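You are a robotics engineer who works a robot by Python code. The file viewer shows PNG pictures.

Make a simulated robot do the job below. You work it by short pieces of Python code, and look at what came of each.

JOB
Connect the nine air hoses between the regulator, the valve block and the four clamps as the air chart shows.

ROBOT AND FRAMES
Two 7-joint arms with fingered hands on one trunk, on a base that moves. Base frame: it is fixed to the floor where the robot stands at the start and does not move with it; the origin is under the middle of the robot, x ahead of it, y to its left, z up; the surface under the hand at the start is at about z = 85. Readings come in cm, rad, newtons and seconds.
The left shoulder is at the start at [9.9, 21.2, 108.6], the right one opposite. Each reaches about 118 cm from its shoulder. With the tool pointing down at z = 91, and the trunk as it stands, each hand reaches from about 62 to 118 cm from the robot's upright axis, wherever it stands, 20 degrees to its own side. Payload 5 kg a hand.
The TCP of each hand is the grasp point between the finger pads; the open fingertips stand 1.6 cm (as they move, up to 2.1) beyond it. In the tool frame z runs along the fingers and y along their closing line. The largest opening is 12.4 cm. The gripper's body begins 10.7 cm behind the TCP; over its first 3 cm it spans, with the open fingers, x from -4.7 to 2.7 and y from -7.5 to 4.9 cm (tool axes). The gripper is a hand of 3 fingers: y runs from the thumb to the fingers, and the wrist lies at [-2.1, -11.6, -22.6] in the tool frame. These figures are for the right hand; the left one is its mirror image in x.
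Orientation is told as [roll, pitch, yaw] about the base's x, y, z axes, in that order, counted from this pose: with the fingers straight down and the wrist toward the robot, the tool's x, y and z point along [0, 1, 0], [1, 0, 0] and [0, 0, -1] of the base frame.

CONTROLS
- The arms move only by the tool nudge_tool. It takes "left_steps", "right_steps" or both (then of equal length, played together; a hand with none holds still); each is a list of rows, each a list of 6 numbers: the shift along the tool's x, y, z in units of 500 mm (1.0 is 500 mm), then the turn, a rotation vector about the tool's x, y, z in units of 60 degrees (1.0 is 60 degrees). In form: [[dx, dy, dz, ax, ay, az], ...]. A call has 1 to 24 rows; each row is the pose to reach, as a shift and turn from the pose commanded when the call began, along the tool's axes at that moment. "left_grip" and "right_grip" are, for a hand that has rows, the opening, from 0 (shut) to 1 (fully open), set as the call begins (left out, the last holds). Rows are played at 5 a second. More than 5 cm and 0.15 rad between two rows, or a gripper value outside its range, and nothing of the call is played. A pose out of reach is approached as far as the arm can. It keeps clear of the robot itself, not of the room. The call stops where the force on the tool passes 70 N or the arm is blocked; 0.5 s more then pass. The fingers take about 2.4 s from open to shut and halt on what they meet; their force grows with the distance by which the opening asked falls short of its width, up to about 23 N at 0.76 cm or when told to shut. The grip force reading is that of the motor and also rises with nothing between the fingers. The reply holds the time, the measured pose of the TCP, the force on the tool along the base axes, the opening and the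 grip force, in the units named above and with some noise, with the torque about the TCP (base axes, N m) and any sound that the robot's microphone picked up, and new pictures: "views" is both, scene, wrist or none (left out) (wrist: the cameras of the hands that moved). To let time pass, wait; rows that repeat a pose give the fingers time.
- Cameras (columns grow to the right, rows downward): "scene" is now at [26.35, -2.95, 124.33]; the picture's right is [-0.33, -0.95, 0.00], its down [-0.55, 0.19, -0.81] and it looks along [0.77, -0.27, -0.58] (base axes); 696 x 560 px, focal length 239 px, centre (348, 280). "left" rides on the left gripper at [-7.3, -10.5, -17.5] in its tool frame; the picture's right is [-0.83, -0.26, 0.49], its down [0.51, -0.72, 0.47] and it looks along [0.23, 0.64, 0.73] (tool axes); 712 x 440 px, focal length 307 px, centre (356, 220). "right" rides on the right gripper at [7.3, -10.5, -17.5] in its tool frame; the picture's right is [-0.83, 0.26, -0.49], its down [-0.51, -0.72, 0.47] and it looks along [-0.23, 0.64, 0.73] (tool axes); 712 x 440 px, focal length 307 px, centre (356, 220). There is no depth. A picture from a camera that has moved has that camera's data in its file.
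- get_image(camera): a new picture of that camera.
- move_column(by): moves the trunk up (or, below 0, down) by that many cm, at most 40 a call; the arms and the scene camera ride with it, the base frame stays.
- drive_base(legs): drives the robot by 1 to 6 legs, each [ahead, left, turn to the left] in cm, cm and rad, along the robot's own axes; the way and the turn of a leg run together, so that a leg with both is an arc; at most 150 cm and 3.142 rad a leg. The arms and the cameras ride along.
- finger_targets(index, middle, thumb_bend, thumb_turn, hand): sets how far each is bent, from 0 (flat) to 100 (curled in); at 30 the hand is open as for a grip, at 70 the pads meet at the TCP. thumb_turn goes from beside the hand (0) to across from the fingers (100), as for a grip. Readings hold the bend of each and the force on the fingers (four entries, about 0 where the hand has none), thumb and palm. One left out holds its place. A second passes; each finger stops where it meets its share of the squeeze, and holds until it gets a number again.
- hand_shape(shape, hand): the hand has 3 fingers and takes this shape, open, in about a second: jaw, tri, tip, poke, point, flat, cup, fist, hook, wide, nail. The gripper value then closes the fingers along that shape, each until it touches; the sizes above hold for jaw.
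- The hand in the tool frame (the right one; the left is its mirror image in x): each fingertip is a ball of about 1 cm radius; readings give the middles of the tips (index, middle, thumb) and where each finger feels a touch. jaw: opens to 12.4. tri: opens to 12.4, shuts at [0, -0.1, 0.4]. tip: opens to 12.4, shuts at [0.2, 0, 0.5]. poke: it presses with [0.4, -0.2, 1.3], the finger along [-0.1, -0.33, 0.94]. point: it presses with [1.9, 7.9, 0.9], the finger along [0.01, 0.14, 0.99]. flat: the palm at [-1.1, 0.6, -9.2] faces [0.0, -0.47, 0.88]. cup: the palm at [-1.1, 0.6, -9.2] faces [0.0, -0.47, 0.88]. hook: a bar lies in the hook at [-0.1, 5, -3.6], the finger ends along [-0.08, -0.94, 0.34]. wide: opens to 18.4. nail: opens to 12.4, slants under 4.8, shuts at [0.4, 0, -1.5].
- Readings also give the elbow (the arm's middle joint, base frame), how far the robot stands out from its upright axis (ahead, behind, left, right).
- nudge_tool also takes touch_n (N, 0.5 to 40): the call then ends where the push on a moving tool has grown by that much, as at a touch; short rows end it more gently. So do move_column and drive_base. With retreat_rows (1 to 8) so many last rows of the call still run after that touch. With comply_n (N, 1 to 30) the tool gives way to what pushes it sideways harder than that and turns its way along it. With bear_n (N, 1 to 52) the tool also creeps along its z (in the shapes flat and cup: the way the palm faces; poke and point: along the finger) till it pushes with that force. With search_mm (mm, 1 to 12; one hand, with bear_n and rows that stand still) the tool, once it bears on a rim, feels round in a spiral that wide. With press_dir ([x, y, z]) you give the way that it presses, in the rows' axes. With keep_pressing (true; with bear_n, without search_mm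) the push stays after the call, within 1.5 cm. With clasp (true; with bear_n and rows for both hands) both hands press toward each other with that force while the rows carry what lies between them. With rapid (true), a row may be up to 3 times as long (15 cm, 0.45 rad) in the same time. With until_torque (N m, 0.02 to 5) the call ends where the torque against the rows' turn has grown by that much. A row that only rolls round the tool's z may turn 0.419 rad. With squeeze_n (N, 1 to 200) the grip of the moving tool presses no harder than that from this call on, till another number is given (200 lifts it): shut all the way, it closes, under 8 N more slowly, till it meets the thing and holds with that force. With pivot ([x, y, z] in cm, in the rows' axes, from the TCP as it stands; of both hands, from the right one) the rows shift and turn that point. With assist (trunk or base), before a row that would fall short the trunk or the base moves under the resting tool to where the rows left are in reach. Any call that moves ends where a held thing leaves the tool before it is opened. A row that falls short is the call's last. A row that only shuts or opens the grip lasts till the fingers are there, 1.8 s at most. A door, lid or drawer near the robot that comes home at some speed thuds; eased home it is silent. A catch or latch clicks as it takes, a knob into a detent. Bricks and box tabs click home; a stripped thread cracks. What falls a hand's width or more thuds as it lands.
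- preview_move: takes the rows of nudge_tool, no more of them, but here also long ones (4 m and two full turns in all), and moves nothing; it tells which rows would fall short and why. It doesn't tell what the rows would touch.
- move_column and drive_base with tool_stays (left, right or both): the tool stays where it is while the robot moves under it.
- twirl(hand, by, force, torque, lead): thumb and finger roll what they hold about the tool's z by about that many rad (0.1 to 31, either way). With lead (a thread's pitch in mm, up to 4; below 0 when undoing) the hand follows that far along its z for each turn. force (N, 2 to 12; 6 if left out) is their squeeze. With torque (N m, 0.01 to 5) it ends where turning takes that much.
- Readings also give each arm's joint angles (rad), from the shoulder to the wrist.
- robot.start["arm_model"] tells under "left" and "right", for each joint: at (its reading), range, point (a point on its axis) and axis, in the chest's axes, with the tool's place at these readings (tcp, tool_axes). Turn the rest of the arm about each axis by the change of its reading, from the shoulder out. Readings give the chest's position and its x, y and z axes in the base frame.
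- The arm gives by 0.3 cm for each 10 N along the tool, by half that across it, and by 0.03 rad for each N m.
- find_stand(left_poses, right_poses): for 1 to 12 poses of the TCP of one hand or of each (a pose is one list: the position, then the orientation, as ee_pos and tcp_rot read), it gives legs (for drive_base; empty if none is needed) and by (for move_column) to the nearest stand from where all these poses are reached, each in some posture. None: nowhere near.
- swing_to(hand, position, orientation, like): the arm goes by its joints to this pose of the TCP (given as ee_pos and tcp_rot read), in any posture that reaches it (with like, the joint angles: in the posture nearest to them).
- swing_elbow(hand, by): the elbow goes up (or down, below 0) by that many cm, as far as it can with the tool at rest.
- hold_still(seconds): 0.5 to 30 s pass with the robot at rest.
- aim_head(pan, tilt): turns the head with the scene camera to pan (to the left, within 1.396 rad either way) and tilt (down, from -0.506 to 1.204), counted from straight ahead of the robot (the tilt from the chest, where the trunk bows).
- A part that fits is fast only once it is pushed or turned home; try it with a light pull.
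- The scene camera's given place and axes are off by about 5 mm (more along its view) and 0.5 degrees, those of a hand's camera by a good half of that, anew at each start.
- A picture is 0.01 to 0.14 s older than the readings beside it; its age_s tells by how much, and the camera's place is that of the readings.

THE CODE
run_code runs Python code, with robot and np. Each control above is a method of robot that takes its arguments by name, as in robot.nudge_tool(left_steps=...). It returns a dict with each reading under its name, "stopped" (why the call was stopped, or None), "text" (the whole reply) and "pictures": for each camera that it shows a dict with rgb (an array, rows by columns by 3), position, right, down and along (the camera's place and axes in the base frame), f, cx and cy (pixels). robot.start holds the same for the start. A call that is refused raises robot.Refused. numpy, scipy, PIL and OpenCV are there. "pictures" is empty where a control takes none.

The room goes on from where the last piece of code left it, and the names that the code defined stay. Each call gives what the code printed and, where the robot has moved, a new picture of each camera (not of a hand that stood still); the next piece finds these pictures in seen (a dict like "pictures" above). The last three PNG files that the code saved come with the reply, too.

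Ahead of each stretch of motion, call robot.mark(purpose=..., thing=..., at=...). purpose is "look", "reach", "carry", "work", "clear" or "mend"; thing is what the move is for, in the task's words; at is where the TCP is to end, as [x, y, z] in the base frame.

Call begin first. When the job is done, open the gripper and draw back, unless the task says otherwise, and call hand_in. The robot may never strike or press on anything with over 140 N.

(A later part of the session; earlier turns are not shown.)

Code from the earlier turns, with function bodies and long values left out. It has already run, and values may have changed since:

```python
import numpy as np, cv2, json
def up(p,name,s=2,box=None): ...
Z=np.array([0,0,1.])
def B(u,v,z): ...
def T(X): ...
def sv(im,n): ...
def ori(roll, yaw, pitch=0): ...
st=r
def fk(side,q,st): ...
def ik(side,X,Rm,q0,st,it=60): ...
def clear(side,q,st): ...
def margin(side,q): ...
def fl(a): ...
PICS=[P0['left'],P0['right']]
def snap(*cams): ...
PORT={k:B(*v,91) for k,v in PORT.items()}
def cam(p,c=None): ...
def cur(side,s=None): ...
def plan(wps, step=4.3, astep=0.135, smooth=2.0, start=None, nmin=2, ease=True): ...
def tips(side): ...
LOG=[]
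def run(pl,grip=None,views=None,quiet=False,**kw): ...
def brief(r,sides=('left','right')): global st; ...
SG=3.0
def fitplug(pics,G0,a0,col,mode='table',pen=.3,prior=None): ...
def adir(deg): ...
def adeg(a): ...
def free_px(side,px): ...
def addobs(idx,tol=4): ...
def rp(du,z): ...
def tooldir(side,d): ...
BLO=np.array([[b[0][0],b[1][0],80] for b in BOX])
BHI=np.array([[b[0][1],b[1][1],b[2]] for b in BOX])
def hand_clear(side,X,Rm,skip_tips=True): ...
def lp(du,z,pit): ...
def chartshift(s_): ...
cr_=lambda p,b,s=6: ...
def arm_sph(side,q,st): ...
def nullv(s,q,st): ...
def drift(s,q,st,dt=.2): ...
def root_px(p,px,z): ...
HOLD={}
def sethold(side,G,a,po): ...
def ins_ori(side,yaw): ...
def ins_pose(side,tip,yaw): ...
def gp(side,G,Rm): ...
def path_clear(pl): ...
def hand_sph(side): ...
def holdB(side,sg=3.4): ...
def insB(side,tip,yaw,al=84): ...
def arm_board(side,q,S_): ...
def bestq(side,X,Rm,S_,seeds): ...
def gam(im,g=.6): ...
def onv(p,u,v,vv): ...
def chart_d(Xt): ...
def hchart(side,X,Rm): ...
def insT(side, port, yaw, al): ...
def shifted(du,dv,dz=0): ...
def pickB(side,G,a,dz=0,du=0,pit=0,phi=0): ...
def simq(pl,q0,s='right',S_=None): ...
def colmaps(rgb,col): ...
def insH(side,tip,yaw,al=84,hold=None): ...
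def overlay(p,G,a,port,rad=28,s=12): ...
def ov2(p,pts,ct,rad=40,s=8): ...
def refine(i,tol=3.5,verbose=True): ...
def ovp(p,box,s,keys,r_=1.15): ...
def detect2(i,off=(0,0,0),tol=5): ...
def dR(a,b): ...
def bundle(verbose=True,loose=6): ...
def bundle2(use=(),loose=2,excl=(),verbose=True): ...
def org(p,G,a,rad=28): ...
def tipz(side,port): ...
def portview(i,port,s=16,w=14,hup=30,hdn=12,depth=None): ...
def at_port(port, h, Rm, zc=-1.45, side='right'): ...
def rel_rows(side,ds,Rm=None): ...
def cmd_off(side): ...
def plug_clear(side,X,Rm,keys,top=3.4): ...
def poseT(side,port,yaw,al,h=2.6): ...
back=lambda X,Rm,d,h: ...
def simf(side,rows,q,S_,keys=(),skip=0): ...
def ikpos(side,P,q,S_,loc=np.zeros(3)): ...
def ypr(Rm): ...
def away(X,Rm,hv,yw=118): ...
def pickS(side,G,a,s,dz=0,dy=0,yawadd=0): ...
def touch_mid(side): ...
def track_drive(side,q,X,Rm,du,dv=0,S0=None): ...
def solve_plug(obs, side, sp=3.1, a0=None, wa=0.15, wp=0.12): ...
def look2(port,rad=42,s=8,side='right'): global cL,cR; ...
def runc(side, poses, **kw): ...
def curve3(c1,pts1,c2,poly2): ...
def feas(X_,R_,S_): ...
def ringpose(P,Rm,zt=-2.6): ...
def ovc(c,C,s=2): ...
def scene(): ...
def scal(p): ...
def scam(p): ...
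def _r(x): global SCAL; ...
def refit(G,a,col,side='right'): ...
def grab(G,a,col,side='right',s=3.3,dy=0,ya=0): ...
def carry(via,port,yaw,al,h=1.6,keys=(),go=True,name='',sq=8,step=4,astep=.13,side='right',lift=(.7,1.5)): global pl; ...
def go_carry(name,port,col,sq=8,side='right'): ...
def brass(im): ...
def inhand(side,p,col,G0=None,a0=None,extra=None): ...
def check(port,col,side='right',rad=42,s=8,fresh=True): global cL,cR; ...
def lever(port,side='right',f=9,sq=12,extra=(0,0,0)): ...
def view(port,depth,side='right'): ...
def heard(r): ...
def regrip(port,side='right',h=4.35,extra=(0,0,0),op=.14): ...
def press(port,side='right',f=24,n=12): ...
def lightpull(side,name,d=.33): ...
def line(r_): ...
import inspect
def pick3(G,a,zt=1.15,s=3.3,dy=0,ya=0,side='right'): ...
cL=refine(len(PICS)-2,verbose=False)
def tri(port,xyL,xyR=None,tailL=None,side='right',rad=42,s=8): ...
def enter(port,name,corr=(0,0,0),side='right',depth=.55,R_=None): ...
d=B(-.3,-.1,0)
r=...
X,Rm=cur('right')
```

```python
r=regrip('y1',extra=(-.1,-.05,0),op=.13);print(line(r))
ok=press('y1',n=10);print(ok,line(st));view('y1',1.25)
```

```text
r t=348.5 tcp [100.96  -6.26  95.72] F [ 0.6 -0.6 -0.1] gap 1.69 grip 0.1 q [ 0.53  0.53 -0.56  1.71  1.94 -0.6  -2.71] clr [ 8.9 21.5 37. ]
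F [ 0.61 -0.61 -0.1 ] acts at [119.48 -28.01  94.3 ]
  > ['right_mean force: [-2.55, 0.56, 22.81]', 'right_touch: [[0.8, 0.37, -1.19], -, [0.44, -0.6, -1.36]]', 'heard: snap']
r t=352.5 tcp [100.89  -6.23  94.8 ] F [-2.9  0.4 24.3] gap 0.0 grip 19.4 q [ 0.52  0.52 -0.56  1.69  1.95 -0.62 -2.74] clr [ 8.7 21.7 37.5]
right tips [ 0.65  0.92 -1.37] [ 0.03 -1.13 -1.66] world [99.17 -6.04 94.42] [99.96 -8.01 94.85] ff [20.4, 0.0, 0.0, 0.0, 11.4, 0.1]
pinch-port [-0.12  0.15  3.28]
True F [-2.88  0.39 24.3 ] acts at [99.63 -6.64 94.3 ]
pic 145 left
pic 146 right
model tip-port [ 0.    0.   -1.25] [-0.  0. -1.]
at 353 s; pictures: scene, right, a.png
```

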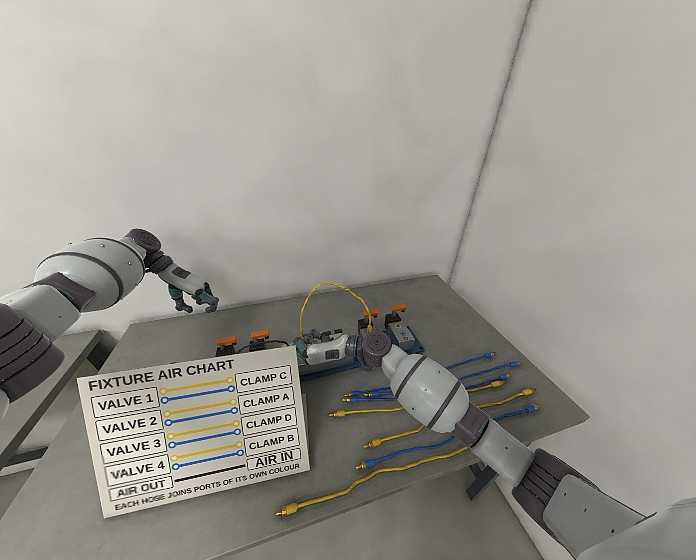

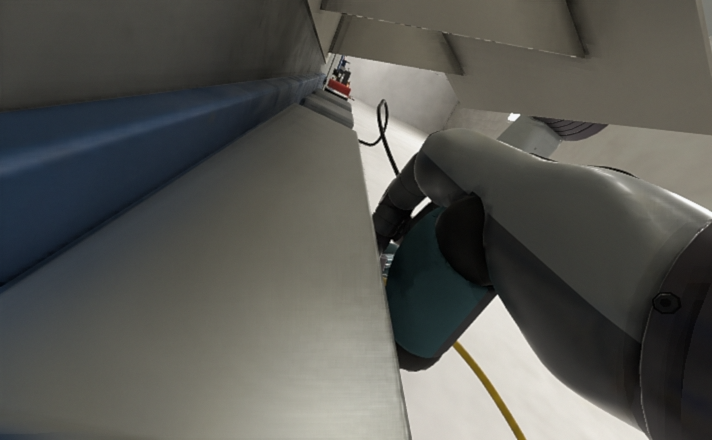

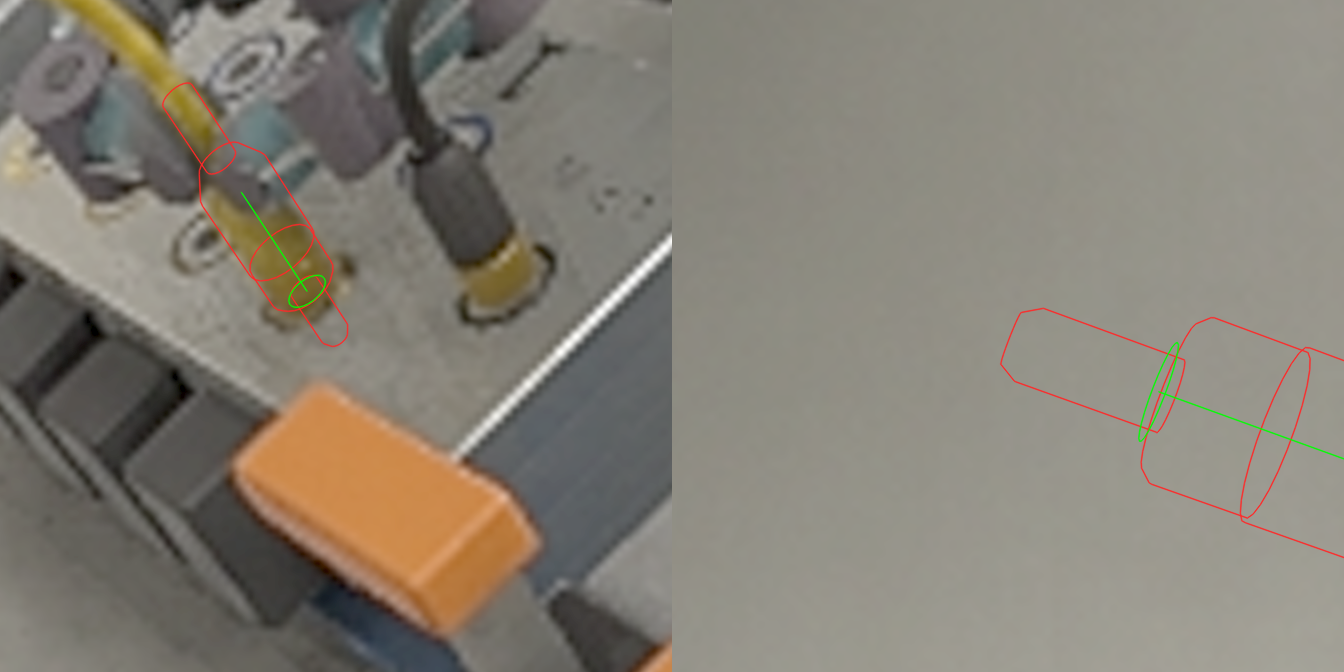

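```python
def pull(name,side='right',d=.3):
    off=cmd_off(side);robot.mark(purpose='work',thing='light pull on '+name,at=fl(cur(side)[0]+Z*(d+.3)))
    run(rel_rows(side,[-off*.5,-off*.9,-off+Z*.25]),quiet=True)
    r=run(rel_rows(side,[Z*.1,Z*.2,Z*d,Z*d]),touch_n=2.5);print('pull',heard(r),r.get('right_mean force'));return r
r=pull('yellow hose plug in valve 1');view('y1',1.25)
SC=scam(scene())
G,a,ov,sc=fitplug([cam(PICS[134]),cam(PICS[132])],B(78,-13.9,85.75),adir(85),'y');print(T(G),adeg(a),sc);sv(ov,'b.png')
X,Rm=cur('right');hv=pickB('right',G,a,5)
w=[back(X,Rm,1.5,.3),back(X,Rm,4.5,2),(B(91,-13,100),ori(-55,112)),(B(85,-16,98),ori(-22,75)),(B(80,-15,94),ori(0,25)),hv]
pl=plan({'right':w});print(simf('right',pl['right'],np.array(st['right_joint angles']),st,('IN',),2))
```

```text
> ['right_touch: [[1.01, 0.0, -1.33], -, [0.91, -0.84, -1.43]]']
r t=354.5 tcp [100.88  -6.24  95.31] F [-2.2  2.   0.2] gap 0.0 grip 20.0 q [ 0.52  0.52 -0.55  1.71  1.94 -0.61 -2.72] clr [ 8.8 21.7 37.2]
pull [] None
pic 147 left
pic 148 right
model tip-port [ 0.    0.   -1.25] [-0.  0. -1.]
[ 77.92 -14.21  85.75] 83.10128057300214 5.618668556213379
{'q': array([ 0.3 ,  0.43, -0.58,  2.34, -0.05, -1.7 ,  0.8 ]), 'mg': np.float64(0.16), 'cl': array([ 4.1, 16.5, 23.7]), 'dq': np.float64(0.33), 'bad': 0, 'hb': 6.0, 'pc': np.float64(6.7), 'n': 25, 'elb': array([ 39., -44.,  92.])}
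at 355 s; pictures: scene, right, a.png, b.png
```

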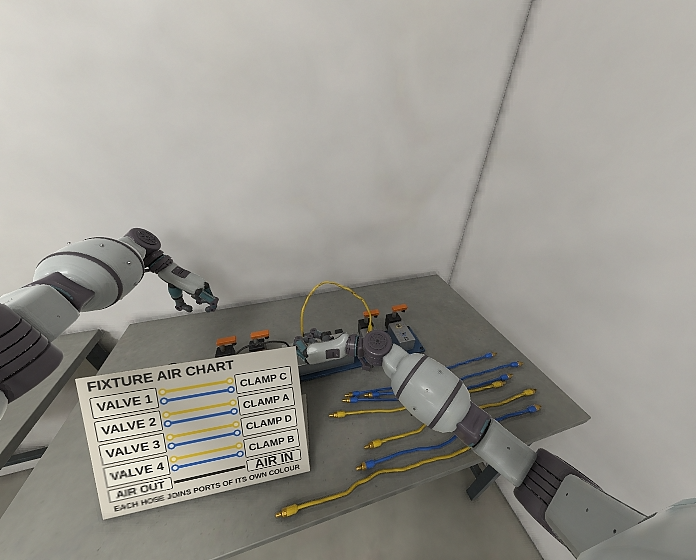

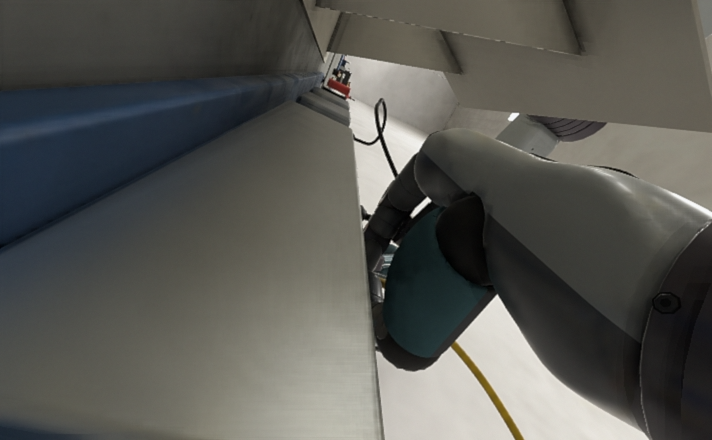

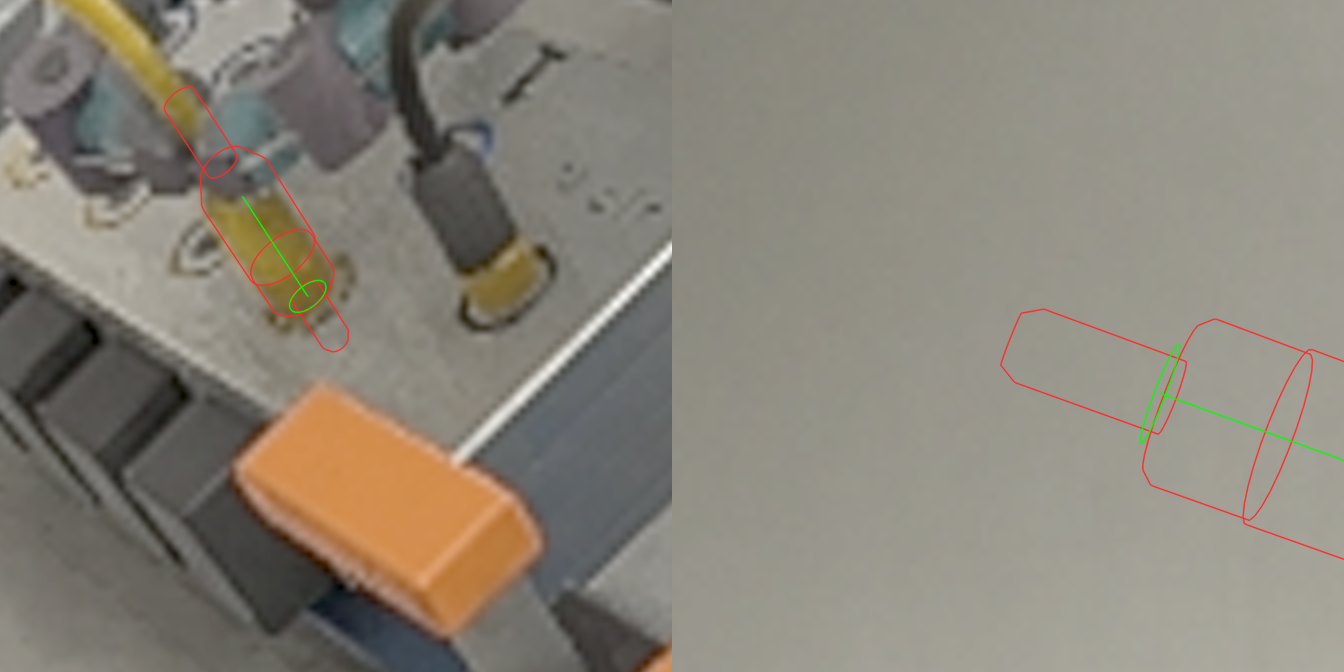

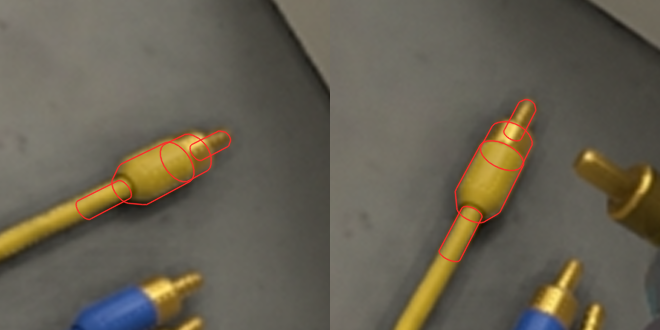

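```python
plA=pl;q1=simf('right',plA['right'],np.array(st['right_joint angles']),st)['q']
pk=pickS('right',G,a,3.3);pk=(np.r_[pk[0][:2],84.5],pk[1]);q2=simf('right',[((hv[0]+pk[0])/2,pk[1]),pk],q1,st);print(q2)
HOLD['right']=(np.array([.8,-.3,-1.1]),np.array([1.,-.03,-.08]))
def trial(start,q,via,port,yaw,al,pit=0,keys=(),h=1.6,step=3.8,astep=.125,lift=(.7,1.5),verbose=False):
    X,Rm=start;RI=ori(-al,yaw,pit);g,aa=HOLD['right'];XI=PORT[port]+Z*h-RI@(g+aa*SG);st0=(X+Z*lift[-1],Rm)
    p_=plan({'right':[(X+Z*4.5,Rm)]+via+[(XI+Z*1.2,RI),(XI,RI)]},start={'right':st0},step=step,astep=astep);p_['right']=[(X+Z*d,Rm) for d in lift]+p_['right']
    s_=simf('right',p_['right'],q,st,keys,skip=4);Xs=XI-Z*(h+.85)
    s2=simf('right',[(XI-Z*1.2,RI),(Xs,RI)],s_['q'],st,keys)
    print(s_,'| seated hb',s2['hb'],'pc',s2['pc'],'cl',s2['cl'],'hchart',round(min(hchart('right',*x) for x in p_['right']),1))
    if verbose:
        qq=q
        for x in p_['right']:
            s3=simf('right',[x],qq,st,keys);qq=s3['q'];print(T(x[0]).round(1),qq,s3['cl'][0],s3['hb'],s3['pc'])
    return p_,s_
for yw,al in((121,77),(122,80),(124,80)):
    p_,s_=trial(pk,q2['q'],[(B(83,-18,96),ori(-5,45)),(B(91,-15,103),ori(-25,95)),(B(96,-3,105),ori(-52,122)),(B(99,11,103),ori(-68,124))],'yA',yw,al,keys=('IN','y1','OUT'))
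```

```text
{'q': array([ 0.24,  0.45, -0.6 ,  2.26, -0.09, -1.57,  0.83]), 'mg': np.float64(0.21), 'cl': array([ 6.4, 15.2, 40.6]), 'dq': np.float64(0.06), 'bad': 0, 'hb': 1.3, 'pc': 9, 'n': 2, 'elb': array([ 37., -45.,  92.])}
{'q': array([ 0.75,  0.2 , -0.85,  1.59,  1.25, -0.53, -2.14]), 'mg': np.float64(0.17), 'cl': array([ 1.9,  0.4, 28. ]), 'dq': np.float64(0.15), 'bad': 0, 'hb': 1.0, 'pc': np.float64(5.3), 'n': 32, 'elb': array([ 59., -33.,  96.])} | seated hb 0.5 pc 5.0 cl [ 2.7  0.6 52.5] hchart 1.9
{'q': array([ 0.73,  0.2 , -0.84,  1.58,  1.35, -0.51, -2.28]), 'mg': np.float64(0.17), 'cl': array([ 1.9,  0.8, 28. ]), 'dq': np.float64(0.14), 'bad': 0, 'hb': 0.4, 'pc': np.float64(5.2), 'n': 32, 'elb': array([ 58., -33.,  96.])} | seated hb 0.2 pc 5.2 cl [ 2.6  1.  52.4] hchart 1.9
{'q': array([ 0.73,  0.2 , -0.83,  1.56,  1.42, -0.54, -2.35]), 'mg': np.float64(0.17), 'cl': array([ 1.9,  1.3, 28. ]), 'dq': np.float64(0.16), 'bad': 0, 'hb': -0.2, 'pc': np.float64(4.6), 'n': 32, 'elb': array([ 58., -33.,  96.])} | seated hb -0.5 pc 4.6 cl [ 3.3  1.5 52.6] hchart 1.9
at 355 s; pictures: none, as the robot has not moved
```

```python
print(np.c_[BLO,BHI].round(1))
p_,s_=trial(pk,q2['q'],[(B(83,-18,96),ori(-5,45)),(B(91,-15,103),ori(-25,95)),(B(96,-3,105),ori(-52,122)),(B(99,11,103),ori(-68,124))],'yA',121,77,keys=('IN','y1','OUT'),verbose=True)
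```

```text
[[ 92.6 -22.4  80.  102.4   0.3  91.2]
 [102.3 -21.5  80.  104.8  -5.2  90.3]
 [ 92.3  14.9  80.  102.   21.1  91.2]
 [102.   15.8  80.  106.5  20.2  92.3]
 [102.9  12.6  80.  105.5  19.3  96.4]
 [ 92.4   4.9  80.  102.1  11.1  91.2]
 [102.1   5.8  80.  106.6  10.2  92.3]
 [103.    2.6  80.  105.6   9.3  96.4]
 [ 93.  -33.   80.  102.7 -26.8  91.2]
 [102.7 -32.1  80.  107.2 -27.7  92.3]
 [103.6 -35.3  80.  106.2 -28.6  96.4]
 [ 93.1 -44.   80.  102.8 -37.8  91.2]
 [102.8 -43.1  80.  107.3 -38.7  92.3]
 [103.7 -46.3  80.  106.3 -39.6  96.4]
 [ 91.5  25.3  80.  101.   30.6  91.2]
 [ 91.  -48.   80.  105.   34.   86. ]
 [ 60.  -80.   80.  135.   50.   84.9]]
{'q': array([ 0.75,  0.2 , -0.85,  1.59,  1.25, -0.53, -2.14]), 'mg': np.float64(0.17), 'cl': array([ 1.9,  0.4, 28. ]), 'dq': np.float64(0.15), 'bad': 0, 'hb': 1.0, 'pc': np.float64(5.3), 'n': 32, 'elb': array([ 59., -33.,  96.])} | seated hb 0.5 pc 5.0 cl [ 2.7  0.6 52.5] hchart 1.9
[ 78.  -14.9  85.2] [ 0.25  0.44 -0.6   2.28 -0.08 -1.59  0.82] 6.7 2.0 9
[ 78.  -14.9  86. ] [ 0.25  0.44 -0.6   2.29 -0.07 -1.61  0.82] 7.1 2.8 9
[ 78.  -14.9  86.9] [ 0.26  0.44 -0.59  2.3  -0.07 -1.63  0.81] 7.5 3.7 9
[ 78.2 -15.1  88.7] [ 0.29  0.45 -0.58  2.33 -0.02 -1.65  0.77] 7.8 5.5 9
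[ 78.8 -15.4  90.1] [ 0.32  0.49 -0.57  2.34  0.07 -1.63  0.7 ] 8.4 6.9 9
[ 79.5 -15.9  91.1] [ 0.35  0.53 -0.56  2.34  0.17 -1.58  0.62] 8.5 7.9 9
[ 80.2 -16.3  92. ] [ 0.38  0.58 -0.55  2.34  0.28 -1.53  0.52] 8.6 8.1 9
[ 80.9 -16.7  93. ] [ 0.42  0.62 -0.54  2.33  0.39 -1.49  0.43] 8.7 8.2 9
[ 81.5 -17.1  94. ] [ 0.45  0.66 -0.53  2.31  0.51 -1.44  0.32] 8.8 8.4 9
[ 82.2 -17.5  94.9] [ 0.49  0.69 -0.53  2.29  0.62 -1.4   0.21] 8.9 8.7 9
[ 83.  -17.8  95.9] [ 0.54  0.72 -0.53  2.27  0.72 -1.37  0.09] 8.9 9.0 9
[ 83.9 -17.7  96.8] [ 0.58  0.74 -0.54  2.25  0.8  -1.34 -0.03] 8.2 9.0 9
[ 85.  -17.3  97.7] [ 0.61  0.75 -0.56  2.23  0.86 -1.31 -0.15] 7.5 9.0 9
[ 86.  -16.9  98.6] [ 0.65  0.75 -0.58  2.2   0.92 -1.28 -0.27] 6.8 9.0 9
[ 87.1 -16.5  99.6] [ 0.69  0.76 -0.59  2.18  0.99 -1.26 -0.4 ] 6.2 9.0 9
[ 88.1 -16.1 100.5] [ 0.73  0.76 -0.61  2.15  1.05 -1.25 -0.53] 5.7 9.0 9
[ 89.2 -15.7 101.4] [ 0.77  0.76 -0.62  2.12  1.12 -1.24 -0.67] 5.3 9.0 9
[ 90.3 -15.2 102.3] [ 0.81  0.75 -0.64  2.09  1.19 -1.24 -0.81] 5.1 9.0 9
[ 91.3 -14.1 103. ] [ 0.83  0.74 -0.65  2.07  1.23 -1.23 -0.93] 4.5 9.0 9
[ 92.2 -12.1 103.5] [ 0.84  0.71 -0.66  2.05  1.25 -1.18 -1.05] 3.5 9.0 9
[ 93.2  -9.8 103.9] [ 0.84  0.68 -0.67  2.04  1.26 -1.14 -1.18] 2.6 9.0 9
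[ 94.1  -7.6 104.2] [ 0.84  0.66 -0.68  2.01  1.29 -1.09 -1.32] 2.3 9.0 9
[ 95.   -5.3 104.6] [ 0.84  0.62 -0.69  1.98  1.33 -1.06 -1.46] 2.3 9.0 9
[ 95.9  -2.8 104.8] [ 0.85  0.59 -0.7   1.95  1.35 -1.02 -1.59] 1.9 9.0 9
[ 96.7   0.5 104.5] [ 0.84  0.53 -0.72  1.92  1.34 -0.97 -1.66] 1.9 9.0 9
[ 97.5   4.1 104. ] [ 0.83  0.48 -0.74  1.89  1.29 -0.91 -1.72] 2.3 9.0 9
[ 98.3   7.8 103.4] [ 0.82  0.41 -0.76  1.84  1.26 -0.84 -1.79] 2.9 8.4 9
[ 99.1  11.3 102.4] [ 0.8   0.36 -0.78  1.79  1.24 -0.77 -1.86] 3.2 7.0 9
[ 99.9  14.4 100.7] [ 0.78  0.3  -0.81  1.73  1.21 -0.69 -1.94] 2.2 5.0 7.5
[100.7  17.4  98.6] [ 0.76  0.24 -0.83  1.66  1.21 -0.61 -2.02] 3.3 2.8 5.6
[101.1  19.2  96.8] [ 0.75  0.21 -0.84  1.61  1.23 -0.55 -2.11] 3.6 1.3 5.6
[101.2  19.5  96.1] [ 0.75  0.2  -0.85  1.59  1.25 -0.53 -2.14] 3.3 1.0 5.3
at 355 s; pictures: none, as the robot has not moved
```

```python
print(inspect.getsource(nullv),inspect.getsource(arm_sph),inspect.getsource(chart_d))
for i in range(46,77):
    s0,p0,r_=LOG[i]
    if 'right' in p0: print(i,r_['time'],T(np.array(r_['right_ee_pos'])).round(1),np.round(r_['right_joint angles'],2),T(np.array(r_['right_elbow'])).round(),r_['robot x, y, heading'])
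XI,RI=p_['right'][-1];q=s_['q'].copy();prev=None
for k in range(14):
    nv=nullv('right',q,st)
    if prev is None: nv=nv*np.sign(nv[1])
    elif nv@prev<0: nv=-nv
    prev=nv;q,ok=ik('right',XI-Z*2.4,RI,q+nv*.12,st,20);print(q,np.round(clear('right',q,st),1),round(arm_board('right',q,st),1),T(fk('right',q,st)[2][3]).round(),round(margin('right',q),2))
```

```text
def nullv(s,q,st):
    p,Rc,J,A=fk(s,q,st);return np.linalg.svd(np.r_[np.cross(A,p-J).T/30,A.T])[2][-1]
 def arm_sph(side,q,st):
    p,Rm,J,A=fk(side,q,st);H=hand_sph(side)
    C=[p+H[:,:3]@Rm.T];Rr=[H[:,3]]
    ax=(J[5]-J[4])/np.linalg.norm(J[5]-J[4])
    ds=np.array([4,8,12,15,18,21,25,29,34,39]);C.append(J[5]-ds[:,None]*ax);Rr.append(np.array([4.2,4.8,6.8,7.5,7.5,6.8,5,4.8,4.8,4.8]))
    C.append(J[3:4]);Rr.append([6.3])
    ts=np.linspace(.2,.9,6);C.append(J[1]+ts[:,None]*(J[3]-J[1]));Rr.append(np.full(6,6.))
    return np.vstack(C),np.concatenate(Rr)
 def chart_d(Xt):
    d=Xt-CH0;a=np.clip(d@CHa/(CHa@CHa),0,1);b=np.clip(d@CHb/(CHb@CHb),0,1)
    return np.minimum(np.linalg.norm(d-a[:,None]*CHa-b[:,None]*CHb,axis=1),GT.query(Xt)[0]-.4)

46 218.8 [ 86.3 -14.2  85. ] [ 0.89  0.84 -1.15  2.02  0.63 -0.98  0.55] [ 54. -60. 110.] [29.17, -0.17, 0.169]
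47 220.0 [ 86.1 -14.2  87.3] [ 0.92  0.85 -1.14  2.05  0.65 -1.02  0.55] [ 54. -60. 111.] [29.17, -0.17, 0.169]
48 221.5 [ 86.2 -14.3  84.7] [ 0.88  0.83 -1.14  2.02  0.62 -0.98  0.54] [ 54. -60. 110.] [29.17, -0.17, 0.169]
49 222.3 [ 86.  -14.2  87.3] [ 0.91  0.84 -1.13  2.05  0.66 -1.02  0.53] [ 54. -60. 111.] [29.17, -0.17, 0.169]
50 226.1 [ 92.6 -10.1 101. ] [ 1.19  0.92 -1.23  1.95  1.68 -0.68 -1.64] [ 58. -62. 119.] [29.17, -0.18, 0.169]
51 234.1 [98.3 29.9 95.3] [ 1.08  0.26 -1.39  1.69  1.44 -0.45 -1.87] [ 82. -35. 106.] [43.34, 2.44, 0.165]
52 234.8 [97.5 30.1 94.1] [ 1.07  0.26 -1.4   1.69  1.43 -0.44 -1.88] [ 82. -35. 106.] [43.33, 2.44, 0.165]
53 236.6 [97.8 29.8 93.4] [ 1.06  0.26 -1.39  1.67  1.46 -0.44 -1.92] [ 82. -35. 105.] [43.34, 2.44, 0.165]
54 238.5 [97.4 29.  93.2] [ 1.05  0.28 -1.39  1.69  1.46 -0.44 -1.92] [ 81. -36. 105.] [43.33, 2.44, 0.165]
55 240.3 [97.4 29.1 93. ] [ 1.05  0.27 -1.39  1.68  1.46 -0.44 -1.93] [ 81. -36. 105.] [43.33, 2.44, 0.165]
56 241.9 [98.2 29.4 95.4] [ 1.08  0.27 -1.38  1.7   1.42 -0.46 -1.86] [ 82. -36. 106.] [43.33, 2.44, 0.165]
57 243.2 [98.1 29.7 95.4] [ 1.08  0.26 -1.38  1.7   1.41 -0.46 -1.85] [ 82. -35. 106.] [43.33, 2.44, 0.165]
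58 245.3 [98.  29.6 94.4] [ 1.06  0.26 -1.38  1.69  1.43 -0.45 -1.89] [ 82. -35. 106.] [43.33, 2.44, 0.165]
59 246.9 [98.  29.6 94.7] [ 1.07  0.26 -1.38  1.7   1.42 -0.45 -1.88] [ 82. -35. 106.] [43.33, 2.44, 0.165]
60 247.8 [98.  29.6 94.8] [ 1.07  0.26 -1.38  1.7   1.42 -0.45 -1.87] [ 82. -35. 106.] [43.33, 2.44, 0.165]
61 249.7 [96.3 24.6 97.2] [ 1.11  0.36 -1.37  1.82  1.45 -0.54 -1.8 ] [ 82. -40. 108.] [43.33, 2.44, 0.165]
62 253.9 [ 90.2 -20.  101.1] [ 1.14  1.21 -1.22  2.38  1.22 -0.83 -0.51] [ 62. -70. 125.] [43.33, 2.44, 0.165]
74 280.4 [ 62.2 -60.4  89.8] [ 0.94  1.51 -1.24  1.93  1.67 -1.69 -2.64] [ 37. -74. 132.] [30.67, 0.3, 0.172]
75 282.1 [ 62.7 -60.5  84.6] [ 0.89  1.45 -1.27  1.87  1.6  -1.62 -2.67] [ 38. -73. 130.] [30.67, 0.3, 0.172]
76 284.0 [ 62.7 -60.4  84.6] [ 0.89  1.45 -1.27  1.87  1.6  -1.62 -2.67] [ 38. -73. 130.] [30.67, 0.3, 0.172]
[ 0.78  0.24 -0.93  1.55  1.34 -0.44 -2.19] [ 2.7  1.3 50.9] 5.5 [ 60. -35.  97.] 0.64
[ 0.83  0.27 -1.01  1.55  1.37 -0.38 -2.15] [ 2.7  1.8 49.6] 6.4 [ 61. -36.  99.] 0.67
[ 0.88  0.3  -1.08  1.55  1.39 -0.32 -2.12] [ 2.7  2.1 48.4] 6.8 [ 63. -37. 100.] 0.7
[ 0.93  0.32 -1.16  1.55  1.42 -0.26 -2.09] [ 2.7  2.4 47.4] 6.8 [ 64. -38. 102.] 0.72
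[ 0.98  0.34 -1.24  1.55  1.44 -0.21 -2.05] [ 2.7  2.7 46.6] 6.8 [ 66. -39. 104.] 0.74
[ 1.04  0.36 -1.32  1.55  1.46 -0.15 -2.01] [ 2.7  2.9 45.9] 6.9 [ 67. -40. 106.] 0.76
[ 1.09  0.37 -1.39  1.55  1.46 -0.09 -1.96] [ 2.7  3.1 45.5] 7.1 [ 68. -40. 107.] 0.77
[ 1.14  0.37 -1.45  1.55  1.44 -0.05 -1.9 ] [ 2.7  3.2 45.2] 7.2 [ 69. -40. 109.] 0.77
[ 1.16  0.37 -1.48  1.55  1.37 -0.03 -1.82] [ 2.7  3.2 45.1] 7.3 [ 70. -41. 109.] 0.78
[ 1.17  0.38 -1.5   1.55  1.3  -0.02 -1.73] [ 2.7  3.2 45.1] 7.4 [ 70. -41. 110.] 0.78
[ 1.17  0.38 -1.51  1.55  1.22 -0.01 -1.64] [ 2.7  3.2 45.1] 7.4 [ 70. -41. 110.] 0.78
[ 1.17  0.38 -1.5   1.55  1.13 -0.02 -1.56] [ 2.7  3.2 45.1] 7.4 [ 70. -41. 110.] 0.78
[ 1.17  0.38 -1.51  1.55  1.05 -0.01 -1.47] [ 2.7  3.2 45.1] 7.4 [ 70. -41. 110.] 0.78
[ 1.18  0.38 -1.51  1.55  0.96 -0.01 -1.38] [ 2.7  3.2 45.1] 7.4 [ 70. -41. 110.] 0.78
at 355 s; pictures: none, as the robot has not moved
```

```python
def elbow_to(q,X,Rm,z,side='right'):
    for k in range(60):
        e=fk(side,q,st)[2][3][2]
        if abs(e-z)<.4: break
        nv=nullv(side,q,st);de=(fk(side,q+nv*.01,st)[2][3][2]-e)/.01
        if abs(de)<.5: break
        q,ok=ik(side,X,Rm,q+nv*np.clip((z-e)/de,-.1,.1),st,20)
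    return q
def hc2(X,Rm,side='right'):
    H=hand_sph(side)[:17];C=T(X+H[:,:3]@Rm.T);d=np.linalg.norm(np.maximum(np.maximum(BLO[None]-C[:,None],C[:,None]-BHI[None]),0),axis=2)-H[:,3:4];d[[0,8]]=9
    i=np.unravel_index(d.argmin(),d.shape);return round(float(d.min()),1),int(i[0]),int(i[1]),round(float((chart_d(C)-H[:,3]).min()),1)
g,aa=HOLD['right'];q0=s_['q'].copy()
for yw in(121,125,129):
  for al,pit in((72,0),(76,0),(76,4),(80,4)):
    RI=ori(-al,yw,pit);Xs=at_port('yA',2.4,RI,-1.2)[0];q,ok=ik('right',Xs,RI,q0,st,40);out=[]
    for z in(98,103,108):
        qq=elbow_to(q,Xs,RI,z);out.append((round(clear('right',qq,st)[1],1),round(qq[5],2),round(qq[6],2)))
    print(yw,al,pit,hc2(Xs,RI),round(plug_clear('right',Xs,RI,('IN','y1')),1),[tuple(map(float,o)) for o in out])
```

```text
121 72 0 (1.6, 9, 4, 3.2) 6.2 [(1.3, -0.51, -2.0), (2.3, -0.34, -1.86), (3.0, -0.18, -1.65)]
121 76 0 (1.5, 1, 2, 2.6) 6.1 [(1.7, -0.42, -2.11), (2.8, -0.24, -1.99), (3.3, -0.09, -1.76)]
121 76 4 (1.3, 1, 2, 2.3) 6.0 [(1.1, -0.46, -2.05), (2.2, -0.29, -1.87), (2.7, -0.15, -1.57)]
121 80 4 (1.2, 1, 2, 1.9) 5.8 [(1.6, -0.38, -2.19), (2.7, -0.2, -2.03), (3.1, -0.07, -1.6)]
125 72 0 (1.3, 9, 4, 4.7) 4.8 [(2.2, -0.57, -2.16), (3.3, -0.39, -2.1), (3.9, -0.23, -2.11)]
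125 76 0 (1.4, 9, 4, 4.1) 4.7 [(2.6, -0.5, -2.29), (3.7, -0.31, -2.28), (4.3, -0.16, -2.44)]
125 76 4 (1.3, 1, 2, 3.8) 4.6 [(2.0, -0.53, -2.23), (3.2, -0.34, -2.16), (3.7, -0.18, -2.14)]
125 80 4 (1.2, 1, 2, 3.4) 4.4 [(2.5, -0.47, -2.39), (3.6, -0.28, -2.38), (4.1, -0.13, -2.57)]
129 72 0 (1.0, 9, 4, 6.2) 3.4 [(3.1, -0.64, -2.28), (4.2, -0.46, -2.29), (4.8, -0.31, -2.38)]
129 76 0 (1.1, 9, 4, 5.7) 3.3 [(3.5, -0.59, -2.42), (4.6, -0.4, -2.47), (5.2, -0.25, -2.67)]
129 76 4 (1.1, 9, 4, 5.3) 3.2 [(2.9, -0.6, -2.37), (4.0, -0.42, -2.37), (4.6, -0.26, -2.47)]
129 80 4 (1.1, 9, 4, 4.9) 3.0 [(3.3, -0.55, -2.52), (4.5, -0.36, -2.59), (5.0, -0.22, -2.82)]
at 355 s; pictures: none, as the robot has not moved
```

```python
for ze in(106,112,118):
    qh=elbow_to(q1,hv[0],hv[1],ze);q2=simf('right',[((hv[0]+pk[0])/2,pk[1]),pk],qh,st);print(ze,q2)
    p_,s_=trial(pk,q2['q'],[(B(83,-19,96),ori(-10,45)),(B(91,-17,103),ori(-32,95)),(B(97,-4,104),ori(-58,126)),(B(99.5,11,102),ori(-70,129))],'yA',126,74,keys=('IN','y1','OUT'))
```

```text
106 {'q': array([ 0.73,  0.78, -1.18,  2.26,  0.13, -1.56,  1.38]), 'mg': np.float64(0.21), 'cl': array([ 6.4, 15.6, 28.1]), 'dq': np.float64(0.05), 'bad': 0, 'hb': 1.3, 'pc': 9, 'n': 2, 'elb': array([ 52., -57., 105.])}
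{'q': array([ 1.08,  0.36, -1.28,  1.55,  1.67, -0.29, -2.17]), 'mg': np.float64(0.17), 'cl': array([ 3. ,  3.4, 19.5]), 'dq': np.float64(0.23), 'bad': 0, 'hb': 0.5, 'pc': np.float64(3.8), 'n': 33, 'elb': array([ 68., -40., 107.])} | seated hb -1.1 pc 3.9 cl [ 5.   3.6 46.2] hchart 3.1
112 {'q': array([ 0.96,  0.82, -1.44,  2.26,  0.19, -1.53,  1.55]), 'mg': np.float64(0.21), 'cl': array([ 6.4, 15.5, 26.6]), 'dq': np.float64(0.04), 'bad': 0, 'hb': 1.3, 'pc': 9, 'n': 2, 'elb': array([ 57., -59., 110.])}
{'q': array([ 1.17,  0.38, -1.42,  1.55,  1.84, -0.19, -2.25]), 'mg': np.float64(0.17), 'cl': array([ 3. ,  3.6, 19.1]), 'dq': np.float64(0.26), 'bad': 0, 'hb': 0.5, 'pc': np.float64(3.8), 'n': 33, 'elb': array([ 70., -41., 110.])} | seated hb -1.1 pc 3.9 cl [ 5.   3.8 45.4] hchart 3.1
118 {'q': array([ 1.19,  0.82, -1.7 ,  2.26,  0.25, -1.5 ,  1.72]), 'mg': np.float64(0.21), 'cl': array([ 6.4, 15.4, 26.5]), 'dq': np.float64(0.05), 'bad': 0, 'hb': 1.3, 'pc': 9, 'n': 2, 'elb': array([ 61., -59., 116.])}
{'q': array([ 1.22,  0.38, -1.49,  1.55,  1.99, -0.14, -2.35]), 'mg': np.float64(0.17), 'cl': array([ 3.1,  3.7, 19.5]), 'dq': np.float64(0.36), 'bad': 0, 'hb': 0.5, 'pc': np.float64(3.8), 'n': 33, 'elb': array([ 71., -41., 112.])} | seated hb -1.1 pc 3.9 cl [ 5.   3.9 45.1] hchart 3.1
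at 355 s; pictures: none, as the robot has not moved
```

```python
for i,(s0,p0,r_) in enumerate(LOG):
    if 'right' in p0:
        X_,R_=cur('right',r_);c_=T(X_+R_@np.array([7.3,-10.5,-17.5]));d_=np.linalg.norm(np.maximum(np.maximum(BLO-c_,c_-BHI),0),axis=1)
        if min(d_.min(),chart_d(c_[None])[0])<2.2: print(i,c_.round(1),d_.min().round(1),d_.argmin(),chart_d(c_[None]).round(1),r_['right_wrist_force'])
X,Rm=cur('right')
robot.mark(purpose='clear',thing='yellow hose plug in valve 1',at=fl(w[1][0]))
run({'right':[(X,Rm)]*2+plA['right'][:3]},grip={'right':.16},quiet=True)
robot.mark(purpose='reach',thing='yellow hose for clamp A, left plug',at=fl(hv[0]))
r=run({'right':plA['right'][3:]},grip={'right':.2})
G,a=refit(G,a,'y');print(T(np.array(st['right_elbow'])))
snap('left');sv(np.hstack([portview(len(PICS)-1,k,depth=1.25) for k in('yC','y1','IN')]),'b.png')
```

```text
r t=362.1 tcp [ 77.96 -15.    89.86] F [-0.5 -0.4  0.9] gap 2.38 grip 0.1 q [ 0.33  0.47 -0.62  2.34 -0.02 -1.7   0.86] clr [ 7.6 16.6 39.5]
pic 149 right
plug [ 78.06 -13.77  85.75] dir 82.4 score 2.35
[ 40.67 -46.28  93.42]
pic 150 left
at 362 s; pictures: scene, right, a.png, b.png
```

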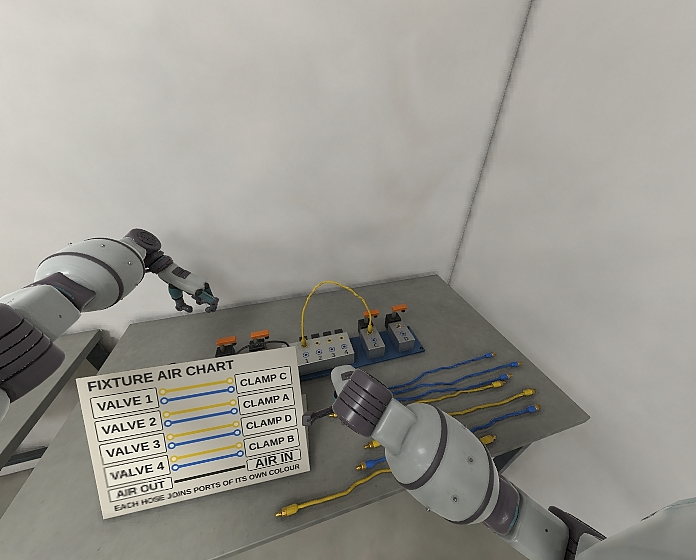

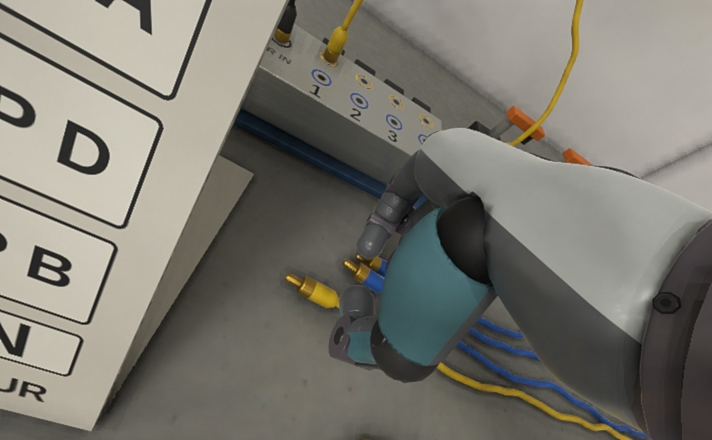

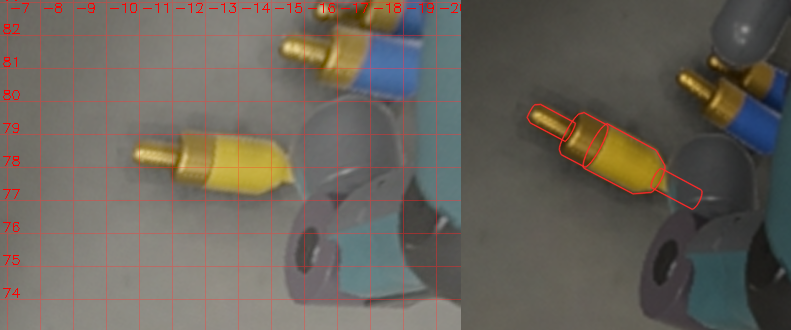

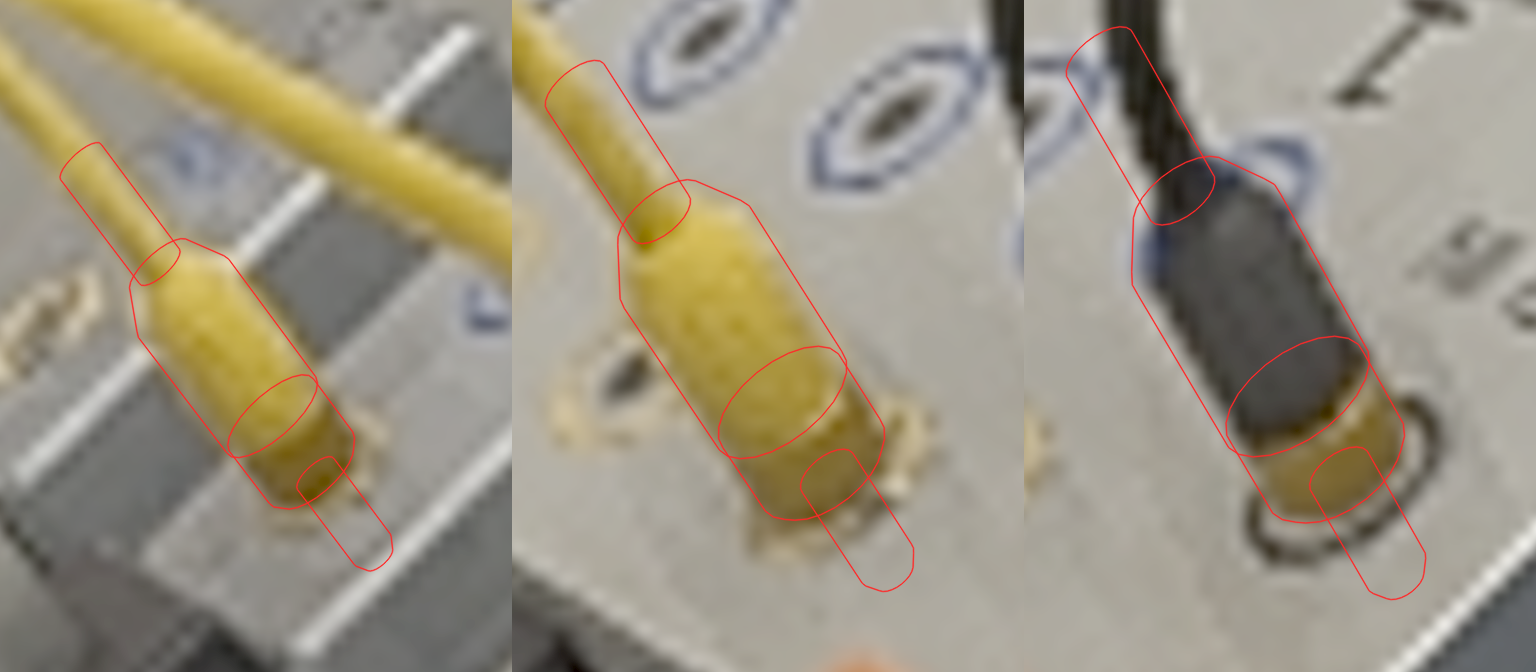

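```python
q0=s_['q'].copy()
for yw in(123,125,127,129):
  for al,pit in((70,0),(72,0),(72,3),(74,3),(74,6)):
    RI=ori(-al,yw,pit);Xs=at_port('yA',2.6,RI,-1.2)[0];q,ok=ik('right',Xs,RI,q0,st,40);qq=elbow_to(q,Xs,RI,106)
    print(yw,al,pit,hand_clear('right',Xs,RI),hc2(Xs,RI),round(plug_clear('right',Xs,RI,('IN','y1')),1),round(clear('right',qq,st)[1],1),qq[5].round(2))
robot.mark(purpose='reach',thing='yellow hose for clamp A, left plug',at=fl(pickS('right',G,a,3.3)[0]))
r=robot.swing_elbow(hand='right',by=11);brief(r,['right']);print(T(np.array(st['right_elbow'])))
r=grab(G,a,'y')
```

```text
123 70 0 (1.2, 17, 0) (1.4, 9, 4, 4.3) 5.5 3.3 0.01
123 72 0 (0.8, 17, 0) (1.5, 9, 4, 4.0) 5.5 3.5 0.0
123 72 3 (1.1, 17, 0) (1.5, 9, 4, 3.7) 5.4 3.0 0.04
123 74 3 (0.7, 17, 0) (1.5, 9, 4, 3.4) 5.4 3.2 0.03
123 74 6 (1.0, 17, 0) (1.5, 1, 2, 3.1) 5.3 2.7 0.07
125 70 0 (0.7, 17, 0) (1.3, 9, 4, 5.0) 4.8 3.4 -0.34
125 72 0 (0.3, 17, 0) (1.3, 9, 4, 4.8) 4.8 3.7 -0.29
125 72 3 (0.6, 17, 0) (1.3, 9, 4, 4.4) 4.7 3.1 -0.32
125 74 3 (0.2, 17, 0) (1.4, 9, 4, 4.2) 4.7 3.4 -0.28
125 74 6 (0.5, 17, 0) (1.4, 9, 4, 3.9) 4.6 3.2 0.02
127 70 0 (0.3, 17, 0) (1.1, 9, 4, 5.8) 4.1 3.9 -0.37
127 72 0 (-0.2, 17, 0) (1.2, 9, 4, 5.5) 4.1 4.1 -0.33
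127 72 3 (0.2, 17, 0) (1.2, 9, 4, 5.2) 4.0 3.6 -0.35
127 74 3 (-0.3, 17, 0) (1.2, 9, 4, 5.0) 4.0 3.8 -0.31
127 74 6 (0.1, 17, 0) (1.3, 9, 4, 4.7) 3.9 3.3 -0.34
129 70 0 (0.1, 17, 0) (1.0, 9, 4, 6.5) 3.4 4.3 -0.41
129 72 0 (-0.5, 17, 0) (1.0, 9, 4, 6.2) 3.4 4.5 -0.37
129 72 3 (-0.0, 17, 0) (1.1, 9, 4, 6.0) 3.3 4.0 -0.39
129 74 3 (-0.6, 17, 0) (1.1, 9, 4, 5.7) 3.3 4.3 -0.35
129 74 6 (-0.1, 17, 0) (1.1, 9, 4, 5.4) 3.2 3.8 -0.37
r t=363.6 tcp [ 77.99 -15.03  89.86] F [-0.  -0.1  0.4] gap 2.38 grip 0.0 q [ 0.71  0.75 -1.07  2.34  0.17 -1.67  1.3 ] clr [ 7.7 16.9 29. ]
[ 51.85 -56.48 104.17]
down [ 78.05 -14.38  84.53] [2.1, -0.8, 4.4] [[1.04, 1.67, -0.47], None, None]
  > ['right_mean force: [0.56, 0.01, 2.07]', 'right_touch: [[0.73, 0.78, -1.11], -, [0.27, -0.92, -1.42]]']
r t=367.0 tcp [ 78.08 -14.39  84.46] F [ 0.6 -1.3  3.2] gap 1.05 grip 5.0 q [ 0.64  0.73 -1.09  2.25  0.1  -1.57  1.32] clr [ 6.  15.  29.8]
right tips [ 0.58  1.3  -1.46] [ 0.31 -1.7  -1.69] world [ 79.45 -14.    85.92] [ 76.44 -13.87  86.16] ff [5.6, 0.0, 0.0, 0.1, 3.7, 0.1]
at 367 s; pictures: scene, right
```

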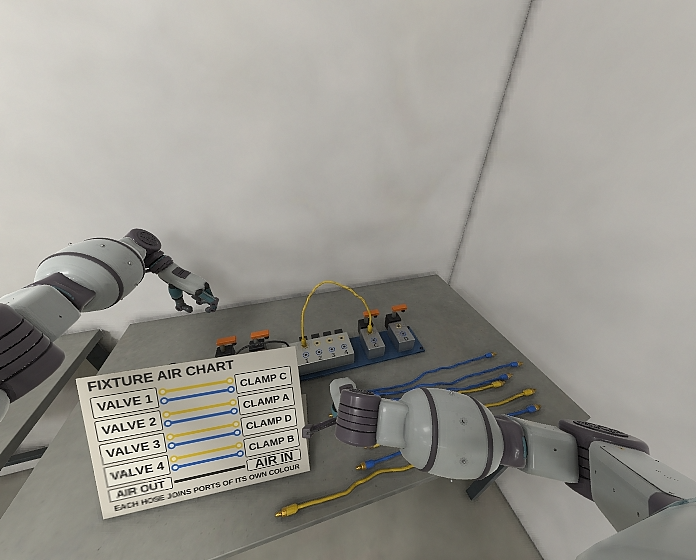

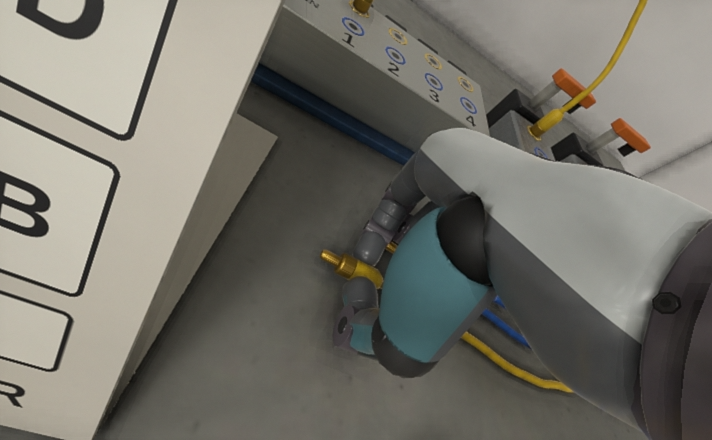

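```python
via=[(B(83,-19,96),ori(-12,45)),(B(91,-18,103),ori(-35,95)),(B(97,-5,104.5),ori(-58,126)),(B(99.5,11,102.5),ori(-69,128))]
pl,s_=trial(cur('right'),np.array(st['right_joint angles']),via,'yA',125,72,keys=('IN','y1','OUT'))
robot.mark(purpose='carry',thing='yellow hose plug to clamp A',at=fl(pl['right'][-1][0]))
r=run({'right':pl['right'][:3]},grip={'right':0},squeeze_n=11);m=touch_mid('right')
k=int(np.argmin([np.linalg.norm(x[0]-via[1][0]) for x in pl['right']]))+1
if m is not None and m[2]>-1.47:
    r=run({'right':pl['right'][3:k]});tips('right')
    snap('left');up({'rgb':gam(PICS[-1]['rgb'])},'a.png',4,(200,0,520,190))
```

```text
{'q': array([ 1.09,  0.36, -1.29,  1.55,  1.56, -0.29, -2.03]), 'mg': np.float64(0.17), 'cl': array([ 3.1,  3. , 19.2]), 'dq': np.float64(0.23), 'bad': 0, 'hb': 0.5, 'pc': np.float64(4.2), 'n': 33, 'elb': array([ 69., -40., 108.])} | seated hb -0.6 pc 4.3 cl [ 5.   3.2 46.3] hchart 3.1
  > ['right_touch: [[0.45, 0.54, -1.29], -, [0.31, -0.82, -1.42]]']
r t=368.2 tcp [ 78.12 -14.43  86.7 ] F [-0.1 -0.9 -1.1] gap 0.82 grip 10.7 q [ 0.66  0.73 -1.06  2.29  0.13 -1.62  1.3 ] clr [ 7.  15.7 29.7]
  > ['right_touch: [[0.54, 0.57, -1.27], -, [0.32, -0.8, -1.29]]']
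r t=372.0 tcp [ 91.   -17.53 102.74] F [ 0.   0.  -1.4] gap 0.8 grip 11.0 q [ 1.22  1.06 -1.23  2.15  1.23 -0.72 -0.8 ] clr [ 7.  26.7 19.4]
right tips [ 0.64  1.21 -1.55] [ 0.35 -1.64 -1.72] world [ 89.51 -16.44 103.66] [ 89.86 -19.28 103.93] ff [8.2, 0.0, 0.0, 0.1, 8.6, 0.0]
pic 151 left
at 372 s; pictures: scene, right, a.png
```

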